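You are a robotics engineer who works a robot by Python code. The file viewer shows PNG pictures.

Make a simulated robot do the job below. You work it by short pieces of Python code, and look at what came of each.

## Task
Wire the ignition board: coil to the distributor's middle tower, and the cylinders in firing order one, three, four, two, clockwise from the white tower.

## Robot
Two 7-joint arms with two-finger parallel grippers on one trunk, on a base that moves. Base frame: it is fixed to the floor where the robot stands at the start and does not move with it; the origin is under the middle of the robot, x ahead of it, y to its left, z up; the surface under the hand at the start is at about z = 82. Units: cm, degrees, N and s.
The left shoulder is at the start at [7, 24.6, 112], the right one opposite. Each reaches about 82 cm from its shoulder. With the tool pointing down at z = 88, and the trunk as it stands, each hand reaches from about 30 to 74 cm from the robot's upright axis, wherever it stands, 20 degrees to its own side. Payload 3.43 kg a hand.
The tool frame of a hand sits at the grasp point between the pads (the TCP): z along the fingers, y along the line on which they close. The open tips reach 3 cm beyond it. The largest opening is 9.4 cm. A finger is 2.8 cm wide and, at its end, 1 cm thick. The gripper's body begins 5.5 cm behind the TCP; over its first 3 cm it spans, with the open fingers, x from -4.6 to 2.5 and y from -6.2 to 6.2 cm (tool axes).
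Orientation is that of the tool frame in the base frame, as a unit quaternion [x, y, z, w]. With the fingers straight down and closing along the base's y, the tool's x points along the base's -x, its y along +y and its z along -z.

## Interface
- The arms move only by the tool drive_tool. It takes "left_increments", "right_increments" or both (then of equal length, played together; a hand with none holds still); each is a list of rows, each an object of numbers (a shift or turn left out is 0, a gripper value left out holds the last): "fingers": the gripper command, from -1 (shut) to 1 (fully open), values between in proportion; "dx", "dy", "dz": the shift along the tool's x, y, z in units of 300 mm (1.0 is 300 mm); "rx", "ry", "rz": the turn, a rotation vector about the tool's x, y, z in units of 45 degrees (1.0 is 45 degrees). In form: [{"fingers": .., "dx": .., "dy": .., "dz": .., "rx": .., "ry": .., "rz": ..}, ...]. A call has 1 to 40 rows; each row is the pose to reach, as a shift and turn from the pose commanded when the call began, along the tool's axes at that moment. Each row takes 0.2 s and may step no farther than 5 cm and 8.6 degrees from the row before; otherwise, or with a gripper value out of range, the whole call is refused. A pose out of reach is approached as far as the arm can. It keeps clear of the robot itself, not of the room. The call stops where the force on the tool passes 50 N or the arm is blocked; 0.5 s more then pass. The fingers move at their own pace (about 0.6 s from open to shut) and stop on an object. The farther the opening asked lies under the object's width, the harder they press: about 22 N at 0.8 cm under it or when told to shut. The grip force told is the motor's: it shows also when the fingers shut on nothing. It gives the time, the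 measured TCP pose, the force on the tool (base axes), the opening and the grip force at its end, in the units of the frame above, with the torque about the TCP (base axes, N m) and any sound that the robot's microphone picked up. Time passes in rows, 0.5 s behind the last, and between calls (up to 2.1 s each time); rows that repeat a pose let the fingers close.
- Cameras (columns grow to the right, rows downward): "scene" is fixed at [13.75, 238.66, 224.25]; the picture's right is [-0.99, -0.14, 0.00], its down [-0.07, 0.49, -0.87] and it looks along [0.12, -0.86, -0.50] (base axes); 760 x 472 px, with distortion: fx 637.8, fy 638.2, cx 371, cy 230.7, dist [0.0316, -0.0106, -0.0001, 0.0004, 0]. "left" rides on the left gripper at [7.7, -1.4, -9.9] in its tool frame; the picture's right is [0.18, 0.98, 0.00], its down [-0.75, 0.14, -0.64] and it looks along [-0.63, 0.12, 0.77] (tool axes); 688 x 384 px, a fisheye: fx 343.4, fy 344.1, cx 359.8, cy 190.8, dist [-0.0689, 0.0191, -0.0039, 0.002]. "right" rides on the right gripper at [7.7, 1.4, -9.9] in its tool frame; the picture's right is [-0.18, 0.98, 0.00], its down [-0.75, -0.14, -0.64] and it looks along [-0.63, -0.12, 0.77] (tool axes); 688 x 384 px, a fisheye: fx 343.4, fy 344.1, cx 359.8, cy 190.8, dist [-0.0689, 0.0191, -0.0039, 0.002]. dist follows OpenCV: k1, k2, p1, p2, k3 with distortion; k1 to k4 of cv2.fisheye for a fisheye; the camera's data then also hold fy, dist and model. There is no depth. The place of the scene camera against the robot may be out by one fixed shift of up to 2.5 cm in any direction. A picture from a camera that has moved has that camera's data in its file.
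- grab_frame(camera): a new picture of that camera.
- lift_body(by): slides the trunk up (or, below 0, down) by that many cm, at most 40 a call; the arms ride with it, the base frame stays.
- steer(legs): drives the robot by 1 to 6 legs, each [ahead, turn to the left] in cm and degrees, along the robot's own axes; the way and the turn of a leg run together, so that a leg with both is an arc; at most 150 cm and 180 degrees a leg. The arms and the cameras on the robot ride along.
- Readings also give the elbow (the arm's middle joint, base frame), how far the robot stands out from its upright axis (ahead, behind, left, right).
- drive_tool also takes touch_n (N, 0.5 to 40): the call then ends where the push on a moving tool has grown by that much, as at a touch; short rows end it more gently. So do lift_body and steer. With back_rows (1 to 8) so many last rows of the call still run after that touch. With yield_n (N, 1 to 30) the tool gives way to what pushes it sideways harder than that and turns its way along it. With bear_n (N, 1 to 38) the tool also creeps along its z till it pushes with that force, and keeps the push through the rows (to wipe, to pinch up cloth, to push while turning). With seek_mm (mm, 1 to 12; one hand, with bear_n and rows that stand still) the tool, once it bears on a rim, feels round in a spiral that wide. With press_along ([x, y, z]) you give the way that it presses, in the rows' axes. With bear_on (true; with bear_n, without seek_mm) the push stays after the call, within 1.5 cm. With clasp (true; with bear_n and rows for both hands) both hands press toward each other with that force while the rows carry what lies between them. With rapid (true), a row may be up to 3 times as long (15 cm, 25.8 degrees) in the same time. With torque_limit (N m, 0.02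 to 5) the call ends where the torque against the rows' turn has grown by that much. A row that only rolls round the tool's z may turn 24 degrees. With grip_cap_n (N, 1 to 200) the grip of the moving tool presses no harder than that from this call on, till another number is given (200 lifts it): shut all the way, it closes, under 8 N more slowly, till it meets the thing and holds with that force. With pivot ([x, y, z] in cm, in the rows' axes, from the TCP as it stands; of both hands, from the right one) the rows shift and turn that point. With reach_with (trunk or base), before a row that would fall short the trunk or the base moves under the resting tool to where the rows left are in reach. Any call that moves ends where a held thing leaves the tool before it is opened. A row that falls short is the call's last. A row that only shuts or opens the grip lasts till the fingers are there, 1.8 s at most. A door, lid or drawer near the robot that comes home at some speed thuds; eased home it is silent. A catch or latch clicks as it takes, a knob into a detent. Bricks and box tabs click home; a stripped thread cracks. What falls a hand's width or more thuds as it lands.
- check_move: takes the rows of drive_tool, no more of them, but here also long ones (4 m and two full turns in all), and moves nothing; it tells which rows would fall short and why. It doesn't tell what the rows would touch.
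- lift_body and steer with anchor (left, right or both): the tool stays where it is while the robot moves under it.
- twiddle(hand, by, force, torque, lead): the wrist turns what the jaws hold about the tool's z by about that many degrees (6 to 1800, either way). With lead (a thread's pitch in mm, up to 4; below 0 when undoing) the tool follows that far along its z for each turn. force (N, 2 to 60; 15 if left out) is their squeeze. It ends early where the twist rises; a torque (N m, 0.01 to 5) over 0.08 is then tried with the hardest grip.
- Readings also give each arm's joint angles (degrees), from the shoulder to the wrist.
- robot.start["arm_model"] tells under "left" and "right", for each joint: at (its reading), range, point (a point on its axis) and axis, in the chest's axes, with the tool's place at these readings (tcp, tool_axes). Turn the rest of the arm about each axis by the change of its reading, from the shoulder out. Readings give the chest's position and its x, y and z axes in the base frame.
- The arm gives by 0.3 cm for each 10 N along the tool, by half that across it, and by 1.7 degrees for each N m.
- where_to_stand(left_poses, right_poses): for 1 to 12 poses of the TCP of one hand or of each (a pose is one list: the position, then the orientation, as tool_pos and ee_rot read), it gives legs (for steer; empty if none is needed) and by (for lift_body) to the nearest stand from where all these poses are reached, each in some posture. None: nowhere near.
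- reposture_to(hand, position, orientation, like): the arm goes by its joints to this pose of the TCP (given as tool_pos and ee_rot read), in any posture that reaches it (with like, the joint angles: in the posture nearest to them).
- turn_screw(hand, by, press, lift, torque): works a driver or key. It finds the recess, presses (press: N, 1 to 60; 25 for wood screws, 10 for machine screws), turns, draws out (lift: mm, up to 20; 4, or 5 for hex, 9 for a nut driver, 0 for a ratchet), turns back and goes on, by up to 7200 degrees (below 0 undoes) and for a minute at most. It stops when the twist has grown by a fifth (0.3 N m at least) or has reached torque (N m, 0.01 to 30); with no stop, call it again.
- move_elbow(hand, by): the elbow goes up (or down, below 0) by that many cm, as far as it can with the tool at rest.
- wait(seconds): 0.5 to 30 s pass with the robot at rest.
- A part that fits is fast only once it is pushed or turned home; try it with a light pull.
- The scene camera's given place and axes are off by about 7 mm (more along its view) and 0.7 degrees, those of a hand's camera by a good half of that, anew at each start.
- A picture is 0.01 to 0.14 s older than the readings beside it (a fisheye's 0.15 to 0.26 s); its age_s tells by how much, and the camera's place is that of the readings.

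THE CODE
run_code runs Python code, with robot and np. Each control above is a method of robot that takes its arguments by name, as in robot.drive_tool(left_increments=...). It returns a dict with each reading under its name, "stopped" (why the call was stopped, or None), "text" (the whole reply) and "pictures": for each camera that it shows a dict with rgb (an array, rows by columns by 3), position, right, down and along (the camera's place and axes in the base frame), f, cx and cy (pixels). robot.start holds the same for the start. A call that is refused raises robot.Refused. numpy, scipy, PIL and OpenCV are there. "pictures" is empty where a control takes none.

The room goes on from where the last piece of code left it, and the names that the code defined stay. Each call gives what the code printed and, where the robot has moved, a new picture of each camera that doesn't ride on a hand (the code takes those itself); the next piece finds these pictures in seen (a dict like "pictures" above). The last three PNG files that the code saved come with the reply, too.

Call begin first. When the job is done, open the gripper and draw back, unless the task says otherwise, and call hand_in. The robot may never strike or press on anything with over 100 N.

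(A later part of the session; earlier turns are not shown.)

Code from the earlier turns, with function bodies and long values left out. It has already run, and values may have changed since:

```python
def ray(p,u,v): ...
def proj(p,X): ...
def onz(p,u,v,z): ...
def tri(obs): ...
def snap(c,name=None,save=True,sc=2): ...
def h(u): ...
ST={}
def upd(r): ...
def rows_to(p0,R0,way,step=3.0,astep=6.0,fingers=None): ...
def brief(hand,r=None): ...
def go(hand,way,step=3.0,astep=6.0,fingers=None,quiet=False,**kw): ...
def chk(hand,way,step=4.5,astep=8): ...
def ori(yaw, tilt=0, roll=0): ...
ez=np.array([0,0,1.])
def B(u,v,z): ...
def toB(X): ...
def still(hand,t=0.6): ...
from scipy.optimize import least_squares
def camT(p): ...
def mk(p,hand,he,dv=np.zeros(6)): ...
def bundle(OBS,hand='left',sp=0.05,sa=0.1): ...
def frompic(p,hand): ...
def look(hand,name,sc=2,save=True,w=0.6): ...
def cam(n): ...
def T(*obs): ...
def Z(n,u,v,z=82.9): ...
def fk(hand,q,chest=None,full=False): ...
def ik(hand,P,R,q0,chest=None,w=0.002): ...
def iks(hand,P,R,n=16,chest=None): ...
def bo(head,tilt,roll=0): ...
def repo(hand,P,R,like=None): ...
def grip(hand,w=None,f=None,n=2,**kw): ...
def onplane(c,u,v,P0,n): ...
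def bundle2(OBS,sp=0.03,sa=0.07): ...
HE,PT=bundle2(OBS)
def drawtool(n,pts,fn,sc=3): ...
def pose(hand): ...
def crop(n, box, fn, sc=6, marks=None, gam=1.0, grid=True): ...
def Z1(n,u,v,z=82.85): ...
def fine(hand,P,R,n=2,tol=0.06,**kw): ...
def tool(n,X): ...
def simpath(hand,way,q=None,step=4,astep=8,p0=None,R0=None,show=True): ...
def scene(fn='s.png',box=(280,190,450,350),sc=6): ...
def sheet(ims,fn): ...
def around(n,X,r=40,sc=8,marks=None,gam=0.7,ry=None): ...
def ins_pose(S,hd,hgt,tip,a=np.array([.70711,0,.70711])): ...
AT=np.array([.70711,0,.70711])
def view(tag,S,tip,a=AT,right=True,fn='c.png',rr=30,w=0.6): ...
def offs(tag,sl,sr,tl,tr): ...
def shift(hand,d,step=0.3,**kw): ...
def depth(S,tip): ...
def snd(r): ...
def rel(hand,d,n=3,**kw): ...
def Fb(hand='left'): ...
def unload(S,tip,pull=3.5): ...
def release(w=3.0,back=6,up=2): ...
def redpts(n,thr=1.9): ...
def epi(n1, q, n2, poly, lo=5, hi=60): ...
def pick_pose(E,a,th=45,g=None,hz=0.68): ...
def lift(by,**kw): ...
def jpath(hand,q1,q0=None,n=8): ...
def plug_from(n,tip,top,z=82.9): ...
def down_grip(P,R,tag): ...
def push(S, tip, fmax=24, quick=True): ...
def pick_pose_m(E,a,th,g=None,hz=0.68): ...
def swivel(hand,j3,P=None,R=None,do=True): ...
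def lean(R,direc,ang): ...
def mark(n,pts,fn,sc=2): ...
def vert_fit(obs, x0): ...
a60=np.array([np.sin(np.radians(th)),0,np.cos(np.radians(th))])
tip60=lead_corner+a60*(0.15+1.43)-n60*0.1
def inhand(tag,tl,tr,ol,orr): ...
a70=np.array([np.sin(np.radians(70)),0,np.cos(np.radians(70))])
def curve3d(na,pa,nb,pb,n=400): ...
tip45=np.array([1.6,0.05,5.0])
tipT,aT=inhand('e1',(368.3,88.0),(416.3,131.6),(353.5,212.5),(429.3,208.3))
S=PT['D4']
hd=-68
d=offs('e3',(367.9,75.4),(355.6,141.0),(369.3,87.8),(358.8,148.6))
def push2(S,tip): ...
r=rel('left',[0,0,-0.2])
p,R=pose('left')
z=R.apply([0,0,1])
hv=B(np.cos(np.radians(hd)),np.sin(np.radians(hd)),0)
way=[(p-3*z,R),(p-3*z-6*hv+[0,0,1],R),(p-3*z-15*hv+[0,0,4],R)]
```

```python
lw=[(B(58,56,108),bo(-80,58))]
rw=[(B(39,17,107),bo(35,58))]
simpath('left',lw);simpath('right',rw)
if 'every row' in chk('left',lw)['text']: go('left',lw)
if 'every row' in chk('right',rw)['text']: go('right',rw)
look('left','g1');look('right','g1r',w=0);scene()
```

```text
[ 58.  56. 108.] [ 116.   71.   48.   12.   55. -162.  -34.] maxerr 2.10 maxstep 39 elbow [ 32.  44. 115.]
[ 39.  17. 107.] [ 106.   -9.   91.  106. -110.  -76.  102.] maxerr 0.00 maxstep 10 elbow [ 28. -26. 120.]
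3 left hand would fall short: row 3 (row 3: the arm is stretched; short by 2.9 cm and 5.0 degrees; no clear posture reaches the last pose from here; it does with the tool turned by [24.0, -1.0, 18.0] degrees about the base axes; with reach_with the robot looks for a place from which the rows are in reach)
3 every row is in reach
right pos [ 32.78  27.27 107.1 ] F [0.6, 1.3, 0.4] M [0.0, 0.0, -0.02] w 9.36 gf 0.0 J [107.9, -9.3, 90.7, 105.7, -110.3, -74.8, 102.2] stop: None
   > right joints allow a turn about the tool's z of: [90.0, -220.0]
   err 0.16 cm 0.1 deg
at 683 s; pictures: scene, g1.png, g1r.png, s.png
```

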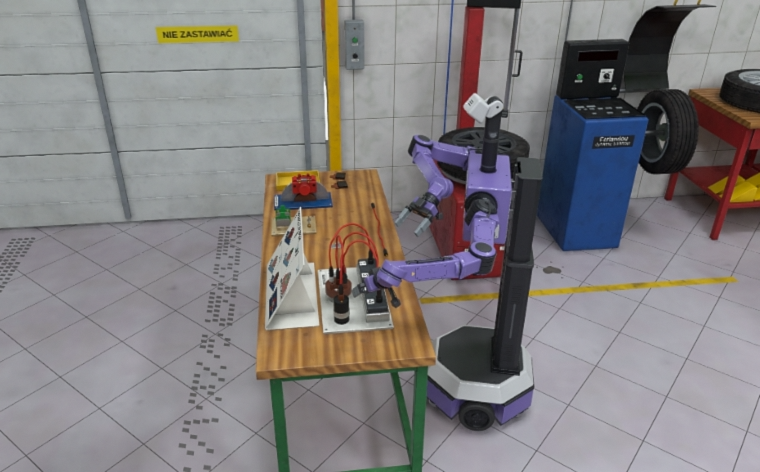

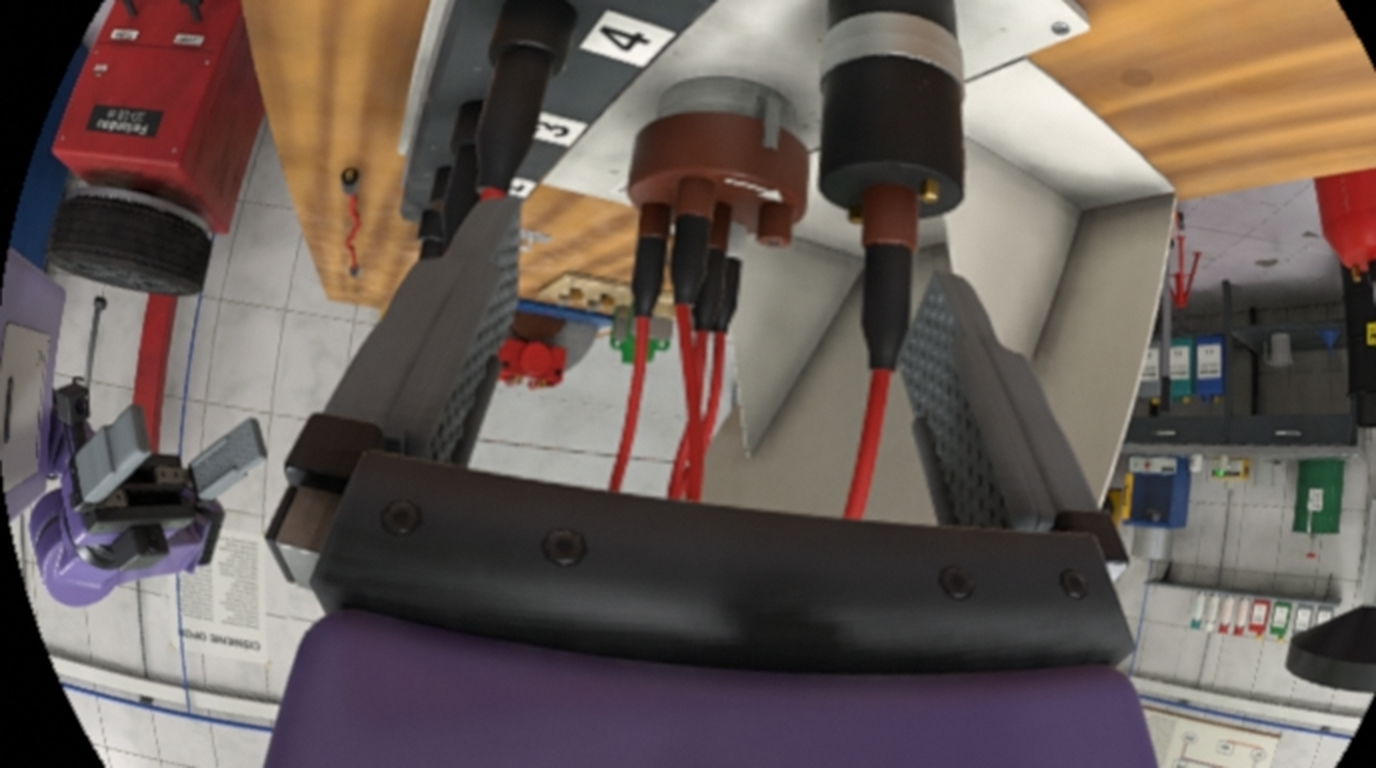

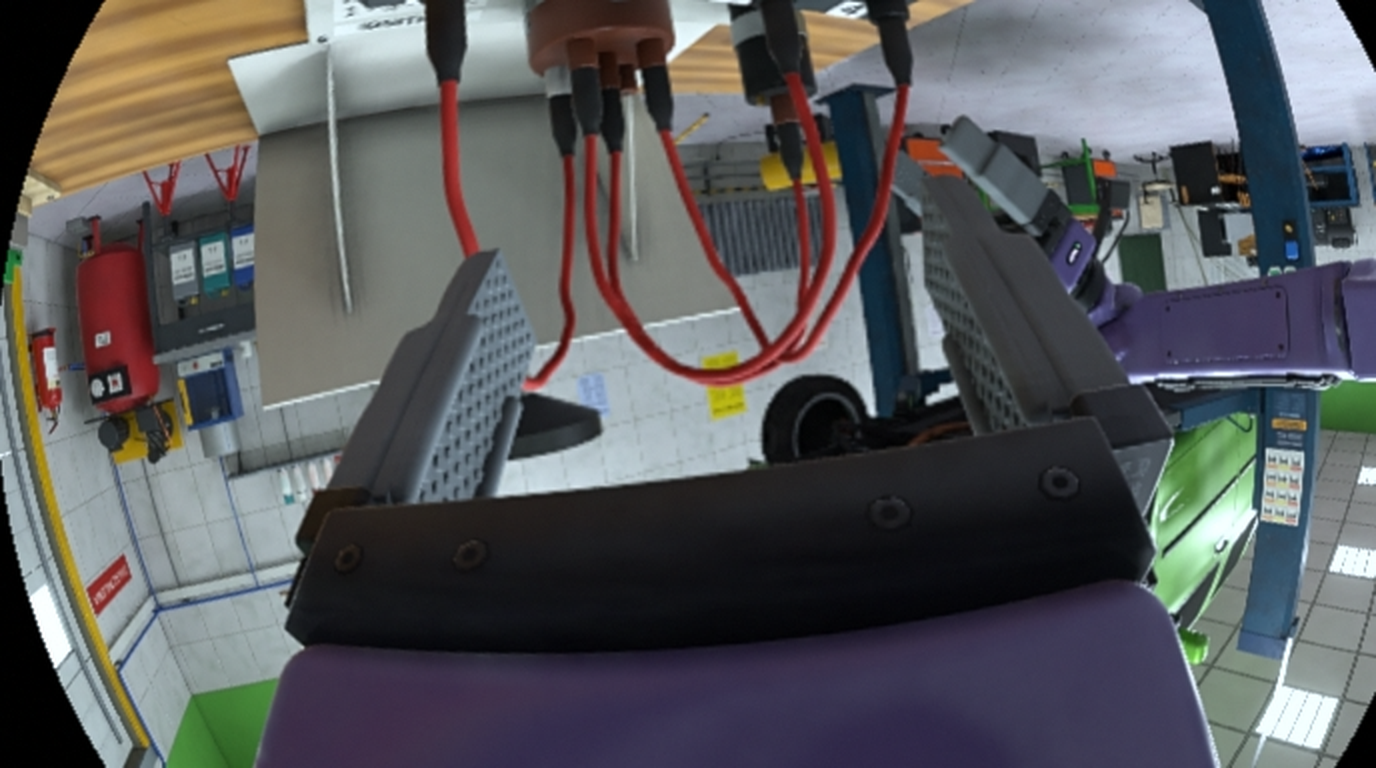

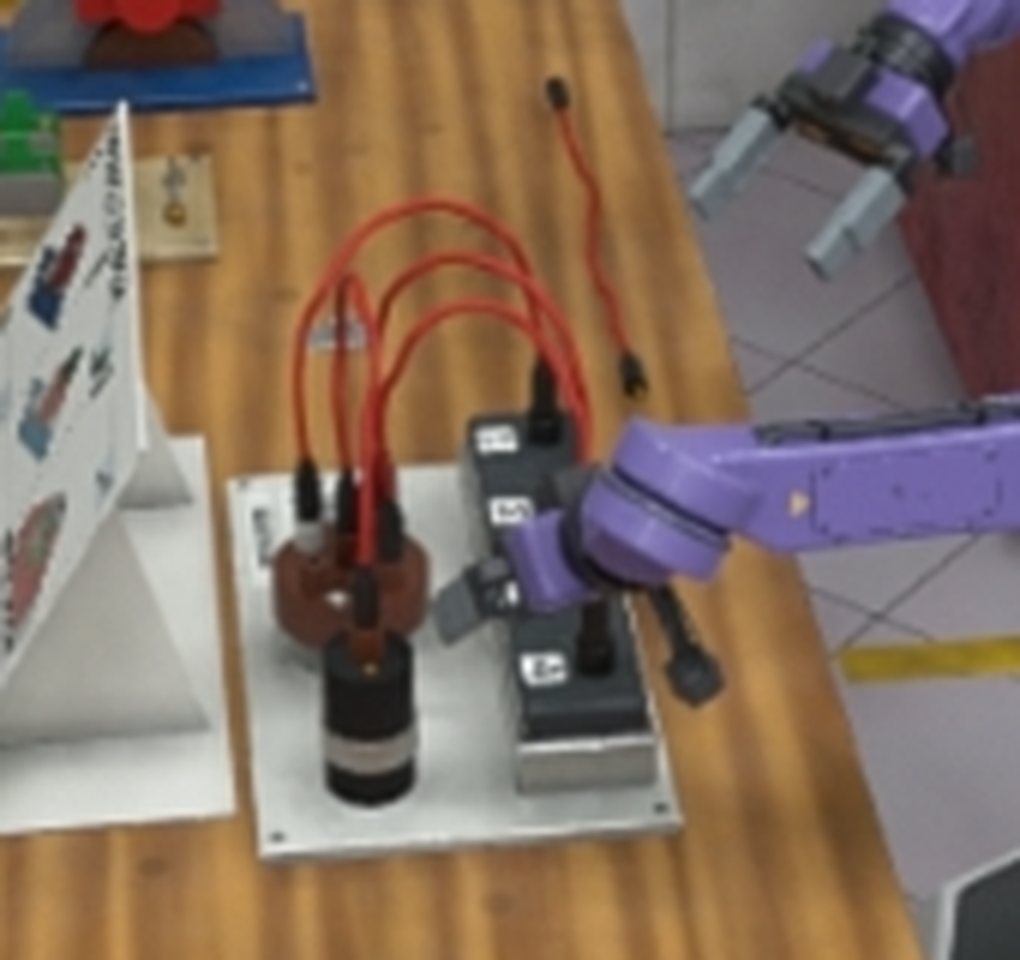

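```python
p,R=pose('left')
lw=[(p-4*hv+[0,0,2],R),(B(50,54,107),bo(-58,57))]
simpath('left',lw)
if 'every row' in chk('left',lw)['text']: go('left',lw)
look('left','g1');scene()
```

```text
[ 56.74  51.66 102.74] [ 111.   97.   81.   61.  -15. -116.  -44.] maxerr 0.00 maxstep 5 elbow [ 21.  50. 111.]
[ 50.  54. 107.] [ 113.  113.   89.   73.  -10. -116.  -34.] maxerr 0.00 maxstep 6 elbow [ 14.  51. 108.]
3 every row is in reach
left pos [ 33.35  65.65 106.94] F [-0.7, 0.6, 0.0] M [0.0, -0.01, 0.01] w 9.39 gf 0.0 J [114.5, 112.2, 88.7, 72.5, -10.5, -115.9, -33.5] stop: None
   > left joints allow a turn about the tool's z of: [170.0, -250.0]
   err 0.27 cm 0.3 deg
at 685 s; pictures: scene, g1.png, s.png
```

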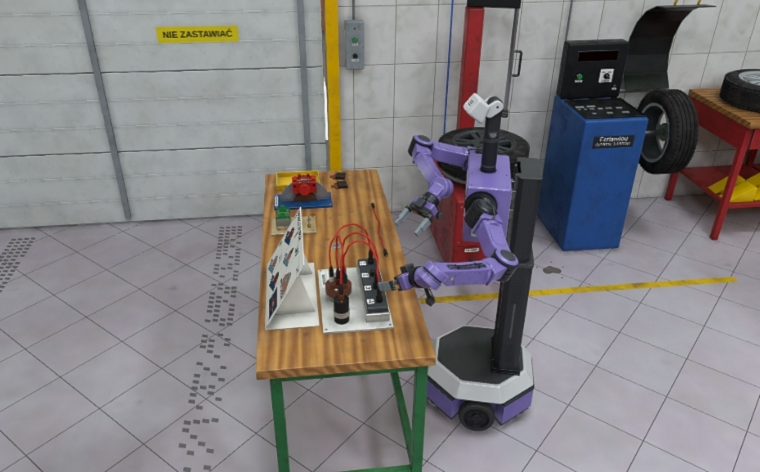

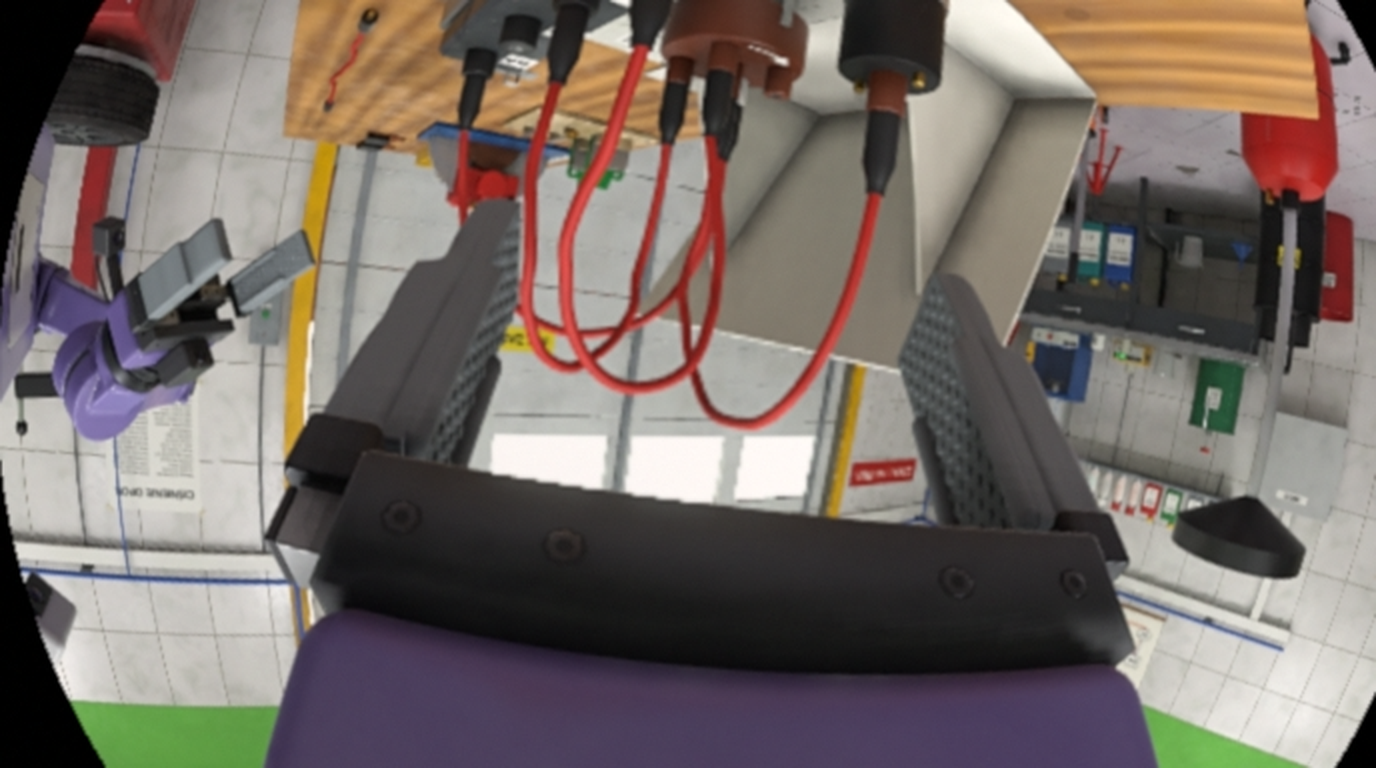

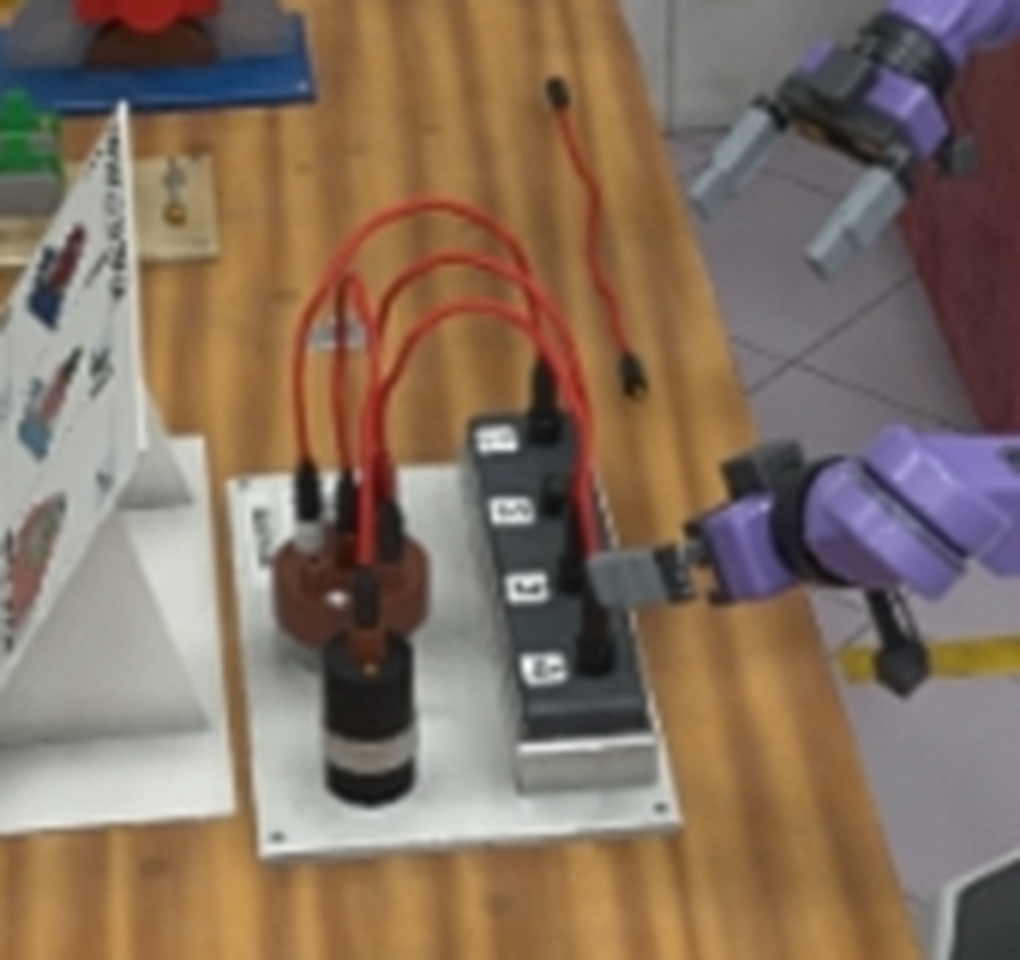

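```python
from scipy.interpolate import CubicSpline
def projN(p,Xs): return np.array([proj(p,X) for X in Xs])
def fitarch(A,Bp,obs):
    a=PT[A]+4.4*ez;b=PT[Bp]+4.4*ez;K=7
    t=np.linspace(0,1,K+2)
    x0=np.array([a+(b-a)*(0.5-0.5*np.cos(np.pi*s))+ez*15*np.sin(np.pi*s) for s in t[1:-1]]).ravel()
    ts=np.linspace(0,1,41)
    def curve(x): return CubicSpline(t,np.vstack([a,x.reshape(-1,3),b]))(ts)
    def f(x):
        C=curve(x);out=[]
        for n,pl in obs:
            q=projN(cam(n),C);pl=np.array([[h(u),h(v)] for u,v in pl])
            s0,s1=q[:-1],q[1:];d=s1-s0
            for pt in pl:
                k=np.clip(((pt-s0)*d).sum(1)/(d*d).sum(1),0,1);out.append(np.linalg.norm(s0+k[:,None]*d-pt,axis=1).min())
        seg=np.linalg.norm(np.diff(C,axis=0),axis=1)
        return np.r_[out,(seg-seg.mean())*6,np.diff(C,2,axis=0).ravel()*3]
    s=least_squares(f,x0,max_nfev=60);C=curve(s.x)
    print(A,Bp,'len %.1f'%np.linalg.norm(np.diff(C,axis=0),axis=1).sum(),'cost %.1f'%s.cost);print(np.array([toB(X) for X in C[::4]]).round(1).tolist())
    return C
AR={}
AR['4']=fitarch('P4','D4',[('g1',[(628,90),(612,135),(592,180),(572,220),(565,265),(567,315),(580,355),(605,380),(637,388),(672,380),(697,360),(712,320),(720,270),(717,210)]),('g1r',[(895,140),(882,205),(860,258),(838,300),(815,340),(798,356),(778,358),(762,338),(745,305),(718,265),(697,215),(680,170)])])
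AR['3']=fitarch('P3','D3',[('g1',[(541,130),(531,185),(528,240),(526,300),(533,340),(550,362),(570,368),(595,357),(620,335),(635,305),(638,275),(652,225),(660,185)]),('g1r',[(808,120),(824,175),(829,225),(820,280),(800,325),(775,352),(745,372),(715,380),(680,370),(645,345),(615,305),(598,260),(591,200)])])
AR['C']=fitarch('C','M',[('g1',[(866,240),(850,295),(828,350),(800,392),(775,415),(748,425),(720,417),(700,395),(690,350),(684,305),(688,275),(703,240),(713,200)]),('g1r',[(804,230),(806,275),(800,320),(780,355),(745,378),(715,383),(680,370),(645,345),(620,300),(612,250),(615,200)])])
AR['1']=fitarch('P1','W',[('g1',[(463,180),(465,220),(525,318),(560,330),(600,331),(640,320),(675,298),(700,250),(715,200)]),('g1r',[(449,140),(455,200),(470,250),(533,384),(552,365),(568,330),(565,285),(570,225)])])
```

```text
P4 D4 len 38.2 cost 7.3
[[54.2, 40.6, 95.9], [54.5, 39.0, 99.4], [54.5, 37.2, 102.8], [55.2, 35.3, 106.0], [57.2, 33.9, 109.1], [60.3, 33.4, 110.9], [63.7, 34.0, 109.8], [65.6, 33.6, 106.7], [66.0, 32.5, 102.9], [65.9, 31.5, 99.3], [65.5, 30.3, 95.7]]
P3 D3 len 37.9 cost 6.1
[[54.1, 32.1, 96.0], [53.8, 32.6, 99.8], [54.0, 32.8, 103.6], [54.9, 32.0, 107.1], [56.8, 30.2, 109.9], [59.7, 28.0, 110.9], [63.1, 26.6, 109.6], [65.0, 25.4, 106.8], [65.7, 24.8, 103.2], [65.8, 25.1, 99.5], [65.4, 25.4, 95.8]]
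C M len 37.8 cost 3.9
[[67.8, 41.8, 99.1], [67.8, 41.7, 102.9], [67.5, 40.9, 106.7], [67.3, 39.1, 110.0], [67.3, 36.1, 112.2], [67.6, 32.3, 112.3], [68.1, 29.2, 110.4], [68.2, 27.1, 107.3], [68.3, 26.7, 103.7], [68.6, 27.5, 100.0], [67.9, 27.8, 96.4]]
P1 W len 37.6 cost 4.1
[[54.1, 15.2, 95.9], [55.0, 15.2, 99.6], [55.9, 15.7, 103.2], [57.5, 17.0, 106.4], [60.2, 18.3, 108.7], [63.6, 19.4, 109.4], [66.4, 21.8, 108.5], [69.0, 23.4, 106.4], [70.4, 24.3, 103.3], [70.4, 25.2, 99.5], [70.2, 25.4, 95.8]]
at 685 s; pictures: none, as the robot has not moved
```

```python
def boxd(p,lo,hi):
    lo=np.array(lo,float);hi=np.array(hi,float);q=np.maximum(lo-p,p-hi)
    return np.linalg.norm(np.maximum(q,0),axis=1)+np.minimum(q.max(1),0)
def gdist(Xs,P,R,w=1.7,hand='left'):
    p=R.inv().apply(Xs-P);pa=p.copy();pa[:,1]=np.abs(pa[:,1]);cy=-1.4 if hand=='left' else 1.4
    D={'tip':boxd(pa,[-1.35,w/2,0.5],[1.35,w/2+1,3.05]),'fing':boxd(pa,[-1.35,w/2,-5.5],[1.35,w/2+1.8,0.8]),
       'rail':boxd(p,[-2.5,-4.5,-7.5],[2.5,4.5,-5.5]),'motor':boxd(p,[-4.6,-1.6,-10],[0,1.6,-5.5]),
       'house':boxd(p,[-2.6,-4,-12],[2.6,4,-7.5]),'wrist':np.maximum(np.hypot(p[:,0],p[:,1])-3.3,np.maximum(p[:,2]+12,-16-p[:,2])),
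       'ball':np.linalg.norm(p-[0,0,-19],axis=1)-5.2,'cam':boxd(p,[6.2,cy-1.8,-12.2],[10,cy+1.8,-8.8]),'arm':boxd(p,[2,cy-0.8,-15],[8,cy+0.8,-11])}
    k=min(D,key=lambda k:D[k].min());return D[k].min(),k
def clear(P,R,w=1.7,skip=(),hand='left',th=3.0):
    out=[]
    for k in ['W','M','D3','D4','C','P1','P3','P4']:
        if k in skip: continue
        zz=np.linspace(-2,4.4,12);rr=np.where(zz>3.2,0.85-(zz-3.2)*0.35,0.85)
        ds=[gdist((PT[k]+z*ez)[None],P,R,w,hand) for z in zz];i=int(np.argmin([d[0]-r for d,r in zip(ds,rr)]))
        if ds[i][0]-rr[i]<th: out.append('%s %.1f(%s)'%(k,ds[i][0]-rr[i],ds[i][1]))
    d,kk=gdist(np.array([PT['C']+ez*z for z in np.linspace(-8,-4.2,5)]),P,R,w,hand)
    if d-2.7<th: out.append('coilbody %.1f(%s)'%(d-2.7,kk))
    out.append('|')
    for k,C in AR.items():
        d,kk=gdist(C,P,R,w,hand)
        if d-0.35<th: out.append('a%s %.1f(%s)'%(k,d-0.35,kk))
    return ' '.join(out)
for th in (45,35):
    a=np.array([np.sin(np.radians(th)),0,np.cos(np.radians(th))]);tp=np.array([0,0,2.0])+2.8*a+np.array([a[2],0,-a[0]])*0.0
    if th==45: tp=np.array([2.0,0,4.77])
    for phi in (70,80,90,110,115,120,125,130,135):
        P,R=ins_pose(PT['D2'],phi-180,-1.43,tp,a)
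        print(th,phi,clear(P,R,2.4))
print('P2')
for th,tp,a in ((60,tip60,a60),(70,np.array([2.82,0,3.86]),a70),(45,tip45,AT)):
    for phi in (120,130,140,150,160,180):
        P,R=ins_pose(PT['P2'],phi-180,-1.43,tp,a)
        q,e=ik('left',P,R,np.array([125,130,56,124,-68,-58,-21.]))
        print(th,phi,clear(P,R,3.0),q.round(0),'%.2f'%e)
```

```text
45 70 W 2.5(tip) M 1.1(tip) D4 1.5(tip) C 1.2(rail) | a4 2.3(fing) aC 1.9(house)
45 80 W 2.8(tip) M 0.8(tip) D4 1.4(fing) C 0.3(house) coilbody 2.8(cam) | a4 1.9(fing) aC 0.0(house)
45 90 W 3.0(tip) M 0.4(tip) D4 1.1(fing) C 0.2(cam) coilbody 2.2(cam) | a4 1.6(fing) aC -1.1(wrist)
45 110 W 2.5(tip) M 0.1(tip) D4 0.7(fing) C 0.7(house) coilbody 2.3(cam) | a4 0.8(rail) aC -2.2(wrist)
45 115 W 2.3(tip) M 0.2(tip) D4 0.5(fing) C 0.6(house) coilbody 2.8(cam) | a4 0.5(rail) aC -1.2(wrist)
45 120 W 2.1(tip) M 0.2(tip) D4 0.3(fing) C 0.4(house) | a4 0.3(rail) aC -0.7(house)
45 125 W 2.0(tip) M 0.2(fing) D4 0.1(fing) C 0.4(house) | a4 -0.0(fing) aC 0.2(house)
45 130 W 1.8(tip) M -0.0(fing) D4 -0.2(fing) C 0.9(rail) P4 2.1(cam) | a4 -0.3(motor) aC 1.0(house)
45 135 W 1.7(tip) M -0.2(fing) D4 -0.4(fing) C 1.3(rail) P4 1.0(cam) | a4 -0.6(fing) aC 1.0(fing)
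35 70 W 2.0(tip) M 0.5(tip) D4 1.1(fing) C 2.4(rail) | a4 1.9(rail) aC 1.7(ball)
35 80 W 2.2(tip) M 0.2(tip) D4 1.0(fing) C 0.4(cam) | a4 1.2(rail) aC -0.0(ball)
35 90 W 2.4(tip) M -0.1(tip) D4 1.0(fing) C -1.0(cam) | a4 0.4(rail) aC -1.7(ball)
35 110 W 1.9(tip) M 0.1(tip) D4 0.7(fing) C 0.4(cam) | a4 -0.7(rail) aC -3.3(ball)
35 115 W 1.8(tip) M -0.1(fing) D4 0.5(fing) C 1.4(cam) | a4 -0.9(rail) aC -2.9(ball)
35 120 W 1.6(tip) M -0.3(fing) D3 3.0(fing) D4 0.3(fing) C 2.4(cam) | a4 -1.0(rail) aC -2.3(ball)
35 125 W 1.4(tip) M -0.4(fing) D3 3.0(fing) D4 0.1(fing) C 2.3(house) | a4 -1.2(rail) aC -1.5(ball)
35 130 W 1.3(tip) M -0.5(fing) D3 3.0(fing) D4 -0.1(fing) C 2.3(house) | a4 -1.3(rail) aC -0.8(ball)
35 135 W 1.2(tip) M -0.4(fing) D3 3.0(fing) D4 -0.3(fing) C 2.4(rail) | a4 -1.3(rail) aC 0.0(ball) a1 2.9(fing)
P2
60 120 P3 -0.3(rail) | a4 2.7(house) a3 -0.7(rail) [135. 123.  46. 119. -51. -63. -35.] 0.00
60 130 P3 0.8(rail) | a3 0.6(rail) [130. 126.  49. 126. -65. -53. -25.] 0.00
60 140 P3 2.2(rail) | a3 1.7(rail) [128. 128.  49. 133. -83. -47.  -8.] 0.00
60 150 | a3 2.8(rail) [ 136.  136.   43.  138. -103.  -53.   11.] 0.00
60 160 | [ 145.  145.   35.  142. -117.  -64.   24.] 0.39
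60 180 | [ 159.  145.   18.  142. -141.  -83.   56.] 2.69
70 120 P3 -0.0(rail) | a3 -0.7(rail) [143. 133.  41. 117. -47. -66. -43.] 0.00
70 130 P3 1.0(rail) | a3 0.6(rail) [137. 136.  43. 125. -60. -53. -37.] 0.00
70 140 P3 2.3(fing) | a3 2.0(rail) [132. 138.  44. 132. -77. -41. -26.] 0.00
70 150 | [ 135.  145.   40.  138. -102.  -41.   -5.] 0.00
70 160 | [ 134.  145.   36.  142. -127.  -39.   18.] 0.52
70 180 | [ 146.  145.   19.  142. -162.  -56.   56.] 3.25
45 120 P3 0.7(rail) | a4 2.5(house) a3 -0.6(rail) [126. 113.  56. 121. -56. -69. -20.] 0.00
45 130 P3 1.6(rail) | a3 0.6(rail) [124. 115.  57. 127. -68. -64.  -7.] 0.00
45 140 P3 2.5(fing) | a3 1.8(rail) [123. 118.  57. 132. -81. -62.   9.] 0.00
45 150 | a3 2.8(rail) [126. 119.  54. 137. -93. -65.  27.] 0.00
45 160 | [ 131.  119.   49.  141. -104.  -71.   46.] 0.00
45 180 | [ 144.  110.   33.  142. -113.  -89.   83.] 1.01
at 685 s; pictures: none, as the robot has not moved
```

```python
Eb=B(45.65,-0.58,82.9);ab=B(0,1,0)
P,R=pick_pose(Eb,ab,60,hz=0.7);print(toB(P))
lw=[(B(42,44,105),bo(-70,45)),(B(43,30,103),bo(-85,15)),(B(44,14,99),bo(-90,-10)),(P+[0,0,6],R)]
q=simpath('left',lw+[(P,R)])
way2=[(P+[0,0,4],R),(B(44,8,93),bo(-88,-15)),(B(43,18,97),bo(-82,20)),(B(42.5,26,98),bo(-72,50)),ins_pose(B(47,25,91.5),-55,3,tip60,a60),ins_pose(PT['P2'],-40,3,tip60,a60),ins_pose(PT['P2'],-40,-1.4,tip60,a60)]
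q=simpath('left',way2,q=q,p0=P,R0=R)
rw=[(B(37,-10,108),bo(55,40)),(B(36,-42,106),bo(65,25))]
q=simpath('right',rw)
```

```text
[45.65 -3.42 85.52]
[ 42.  44. 105.] [ 110.  127.   93.  105.  -13. -119.  -26.] maxerr 0.00 maxstep 10 elbow [  7.  50. 107.]
[ 43.  30. 103.] [ 102.  109.   98.  127.  -28. -121.   -6.] maxerr 0.00 maxstep 6 elbow [ 15.  51. 111.]
[44. 14. 99.] [ 101.   67.   90.  128.  -35. -132.   35.] maxerr 0.00 maxstep 10 elbow [ 34.  43. 114.]
[45.65 -3.42 91.52] [  98.   18.   75.   93.  -31. -137.   51.] maxerr 0.00 maxstep 10 elbow [ 42.  20. 115.]
[45.65 -3.42 85.52] [  89.   17.   75.   90.  -42. -133.   49.] maxerr 0.00 maxstep 5 elbow [ 43.  19. 111.]
[45.65 -3.42 89.52] [  95.   17.   75.   92.  -35. -135.   50.] maxerr 0.00 maxstep 7 elbow [ 43.  20. 114.]
[44.  8. 93.] [  94.   51.   85.  122.  -44. -128.   43.] maxerr 0.00 maxstep 9 elbow [ 39.  36. 113.]
[43. 18. 97.] [ 91.  98.  95. 137. -49. -92.  -0.] maxerr 0.00 maxstep 10 elbow [ 21.  50. 112.]
[42.5 26.  98. ] [102. 128.  80. 133. -34. -75. -37.] maxerr 0.00 maxstep 10 elbow [  6.  50. 108.]
[45.81 26.69 98.77] [105. 133.  74. 135. -43. -56. -36.] maxerr 0.00 maxstep 7 elbow [  4.  49. 106.]
[52.58 24.97 98.81] [100. 119.  76. 134. -74. -35.  -8.] maxerr 0.00 maxstep 18 elbow [ 10.  51. 109.]
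[52.58 24.97 94.41] [ 99. 118.  68. 133. -78. -28. -13.] maxerr 0.00 maxstep 4 elbow [ 10.  51. 109.]
[ 37. -10. 108.] [100.  46. 101. 129. -64. -72.  36.] maxerr 0.00 maxstep 11 elbow [ 16. -50. 116.]
[ 36. -42. 106.] [  95.   78.  103.  107.  -29. -110.  -12.] maxerr 0.00 maxstep 7 elbow [  1. -55. 113.]
at 685 s; pictures: none, as the robot has not moved
```

```python
if 'every row' in chk('right',rw)['text']:
    go('right',rw)
    if 'every row' in chk('left',lw)['text']:
        go('left',lw,fingers=3.6/4.7-1)
        look('left','h1');scene()
        print(ST.get('left_elbow'))
```

```text
15 every row is in reach
right pos [ 46.04 -30.68 105.93] F [0.4, -0.6, -0.3] M [0.02, -0.03, 0.01] w 9.36 gf 0.0 J [98.8, 78.1, 98.8, 107.3, -28.5, -109.0, -13.1] stop: None
   > right joints allow a turn about the tool's z of: [190.0, -160.0]
   err 0.52 cm 0.2 deg
17 every row is in reach
left pos [44.63  9.33 91.89] F [0.5, -0.6, -0.3] M [0.01, -0.01, 0.0] w 3.62 gf 0.1 J [96.9, 18.4, 77.4, 93.6, -29.6, -140.5, 54.4] stop: None
   > left joints allow a turn about the tool's z of: [240.0, -170.0]
   err 0.61 cm 0.1 deg
[35.16, 31.2, 114.07]
at 696 s; pictures: scene, h1.png, s.png
```

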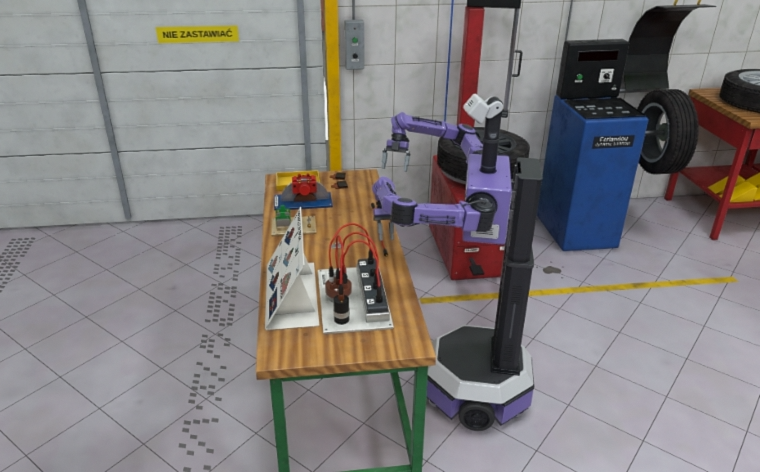

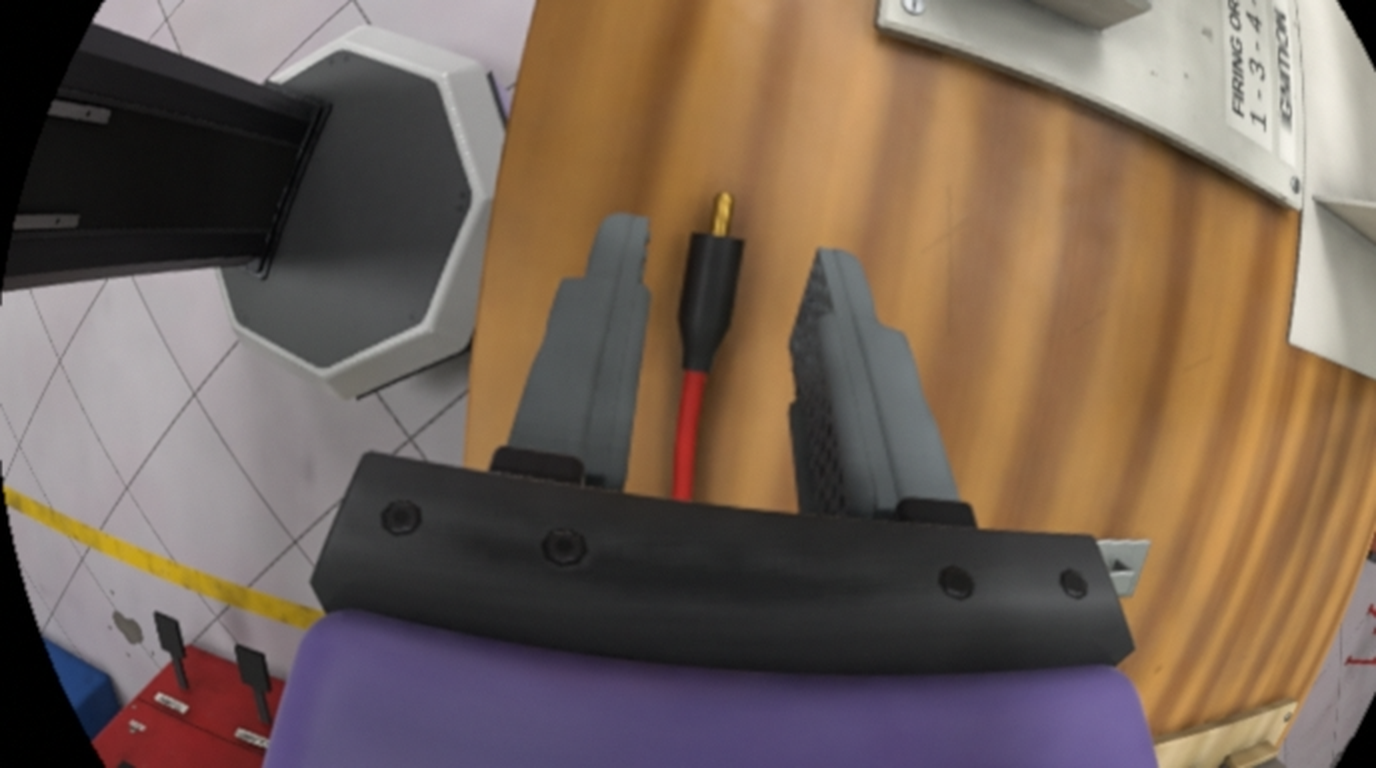

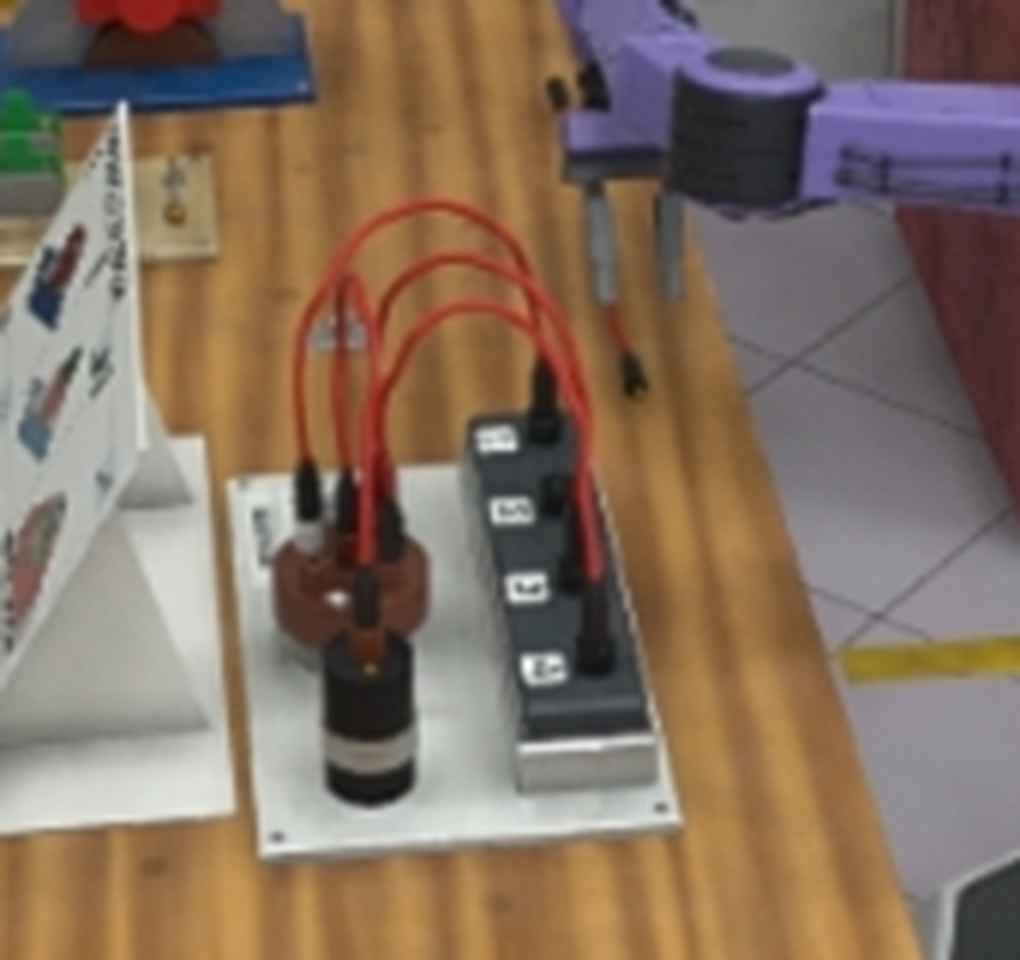

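```python
E,a=plug_from('h1',(726,193),(695,370))
P,R=pick_pose(E,a,60,hz=0.7)
print(toB(P))
go('left',[(P+[0,0,4],R),(P+[0,0,1.0],R)],step=0.6,touch_n=5)
look('left','h2')
```

```text
tip [45.68  0.78 82.9 ] top [45.6  -5.04 82.9 ] len 5.81 dir [0.01 1.   0.  ]
[45.62 -3.49 85.52]
left pos [44.97  9.22 86.45] F [0.7, -0.3, -0.3] M [-0.01, 0.0, -0.04] w 3.62 gf 0.0 J [89.4, 17.6, 77.6, 91.3, -39.0, -137.8, 51.3] stop: None
   > left joints allow a turn about the tool's z of: [240.0, -170.0]
   err 0.12 cm 0.4 deg
at 699 s; pictures: scene, h2.png
```

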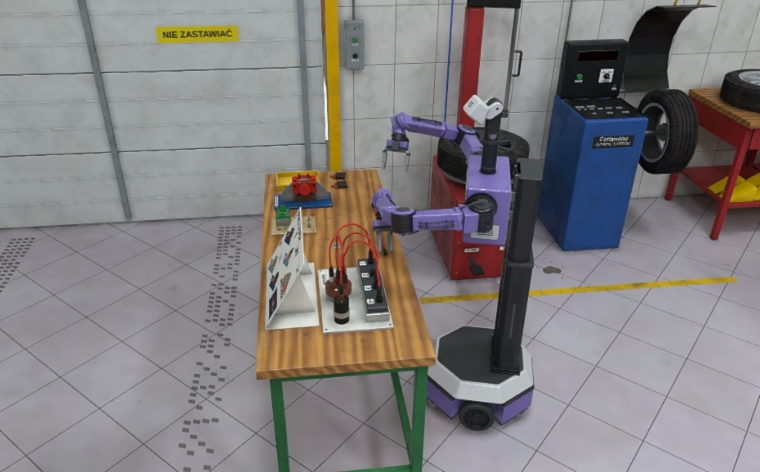

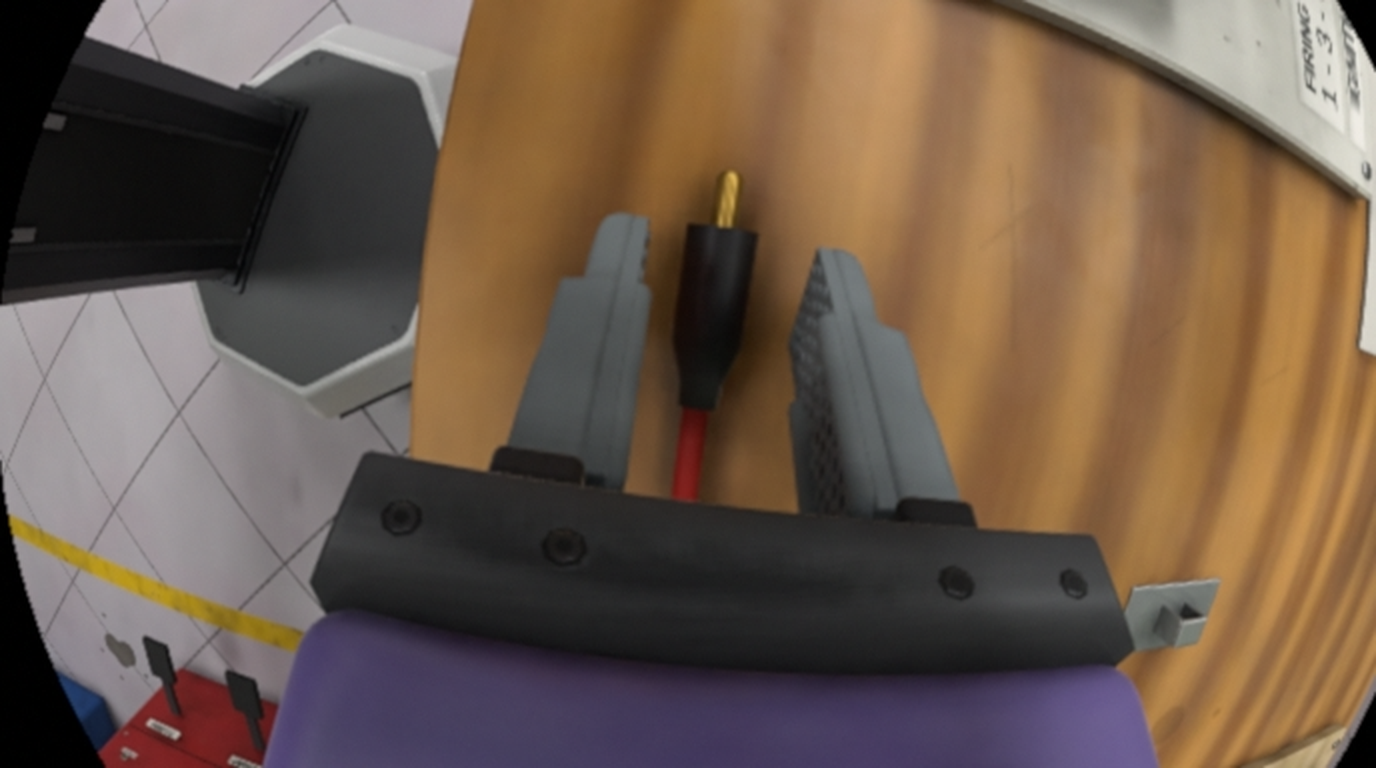

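```python
E,a=plug_from('h2',(731,170),(695,408))
P,R=pick_pose(E,a,60,hz=0.7)
print(toB(P))
down_grip(P,R,'h3')
print(Fb())
```

```text
tip [45.73  0.78 82.9 ] top [45.69 -5.16 82.9 ] len 5.94 dir [0.01 1.   0.  ]
[45.7  -3.55 85.52]
at [-0.05  0.   -0.17] None
left pos [44.93  9.33 85.39] F [0.3, -0.1, 0.1] M [-0.01, 0.01, 0.0] w 1.65 gf 22.1 J [87.9, 17.6, 77.8, 90.7, -41.2, -136.5, 50.5] stop: None
   > left joints allow a turn about the tool's z of: [240.0, -170.0]
[ 0.21 -0.37 -0.3 ]
at 703 s; pictures: scene, h3.png
```

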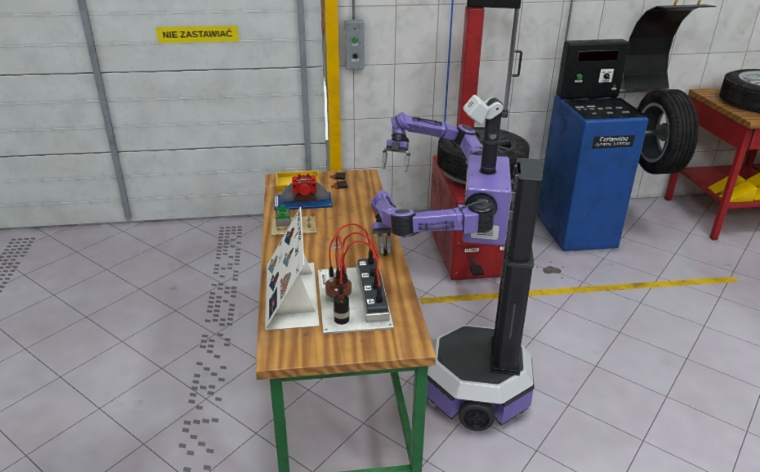

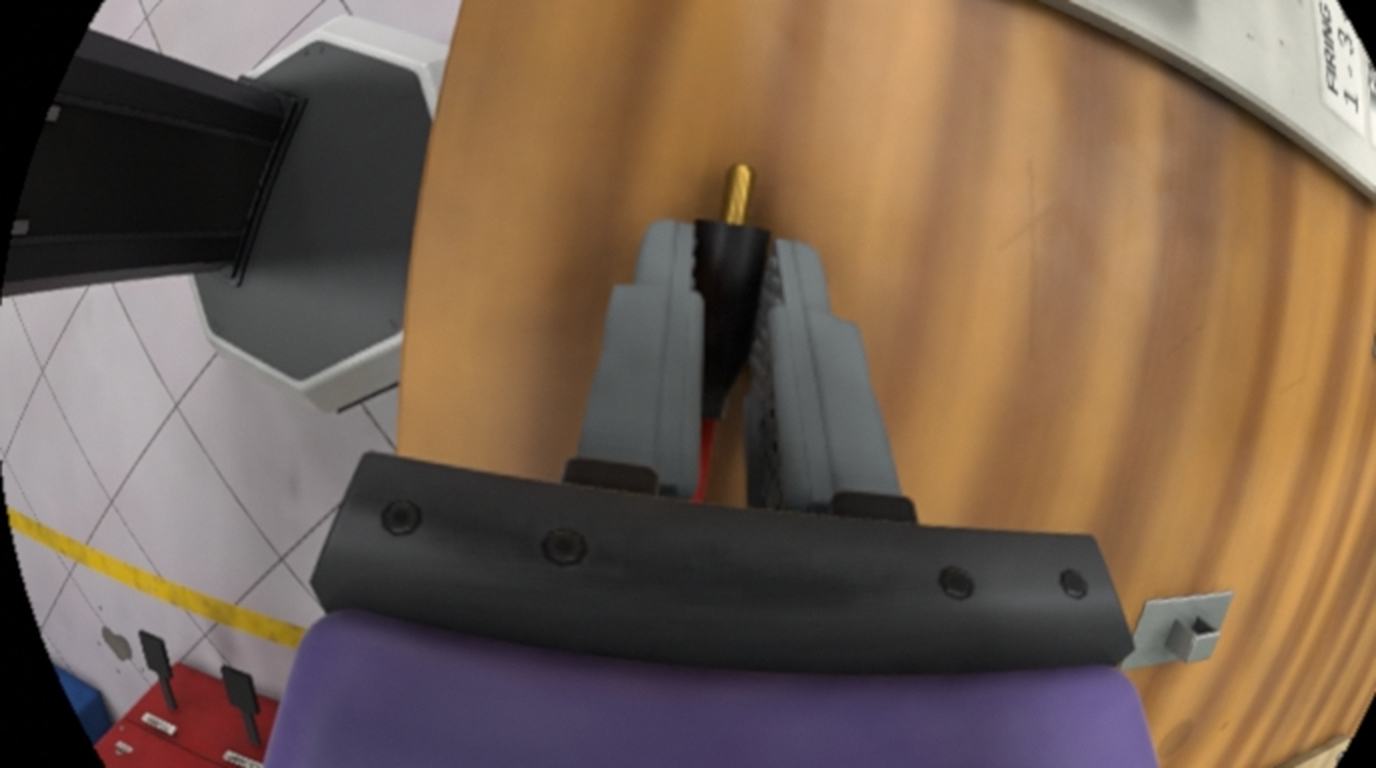

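```python
tipT=tool('h3',onz(cam('h3'),h(742),h(164),82.9));print(tipT)
p,R=pose('left')
way=[(p+[0,0,4],R),(B(43,8,93),bo(-88,-15)),(B(42,19,97),bo(-84,20)),(B(41,28,98),bo(-76,50)),ins_pose(B(42,27,93.5),-70,0,tipT,a60)]
simpath('left',way)
if 'every row' in chk('left',way)['text']:
    go('left',way,step=1.6,astep=4)
    look('left','h4');scene()
```

```text
[2.47 0.05 4.22]
[45.65 -3.57 89.33] [  94.   18.   77.   93.  -34. -138.   52.] maxerr 0.00 maxstep 7 elbow [ 43.  20. 112.]
[43.  8. 93.] [  93.   52.   87.  124.  -41. -131.   47.] maxerr 0.00 maxstep 9 elbow [ 39.  36. 112.]
[42. 19. 97.] [ 90. 101.  97. 138. -46. -93.  -4.] maxerr 0.00 maxstep 11 elbow [ 19.  50. 111.]
[41. 28. 98.] [102. 130.  82. 131. -27. -84. -41.] maxerr 0.00 maxstep 11 elbow [  5.  49. 107.]
[41.13 29.25 97.75] [106. 137.  75. 130. -24. -79. -47.] maxerr 0.00 maxstep 3 elbow [  2.  48. 105.]
15 every row is in reach
left pos [31.45 39.63 97.78] F [-0.7, 0.7, -0.9] M [0.03, 0.03, 0.03] w 1.65 gf 22.0 J [98.8, 135.9, 78.6, 130.2, -21.3, -74.6, -52.4] stop: None
   > left joints allow a turn about the tool's z of: [150.0, -290.0]
   err 0.18 cm 0.4 deg
at 710 s; pictures: scene, h4.png, s.png
```

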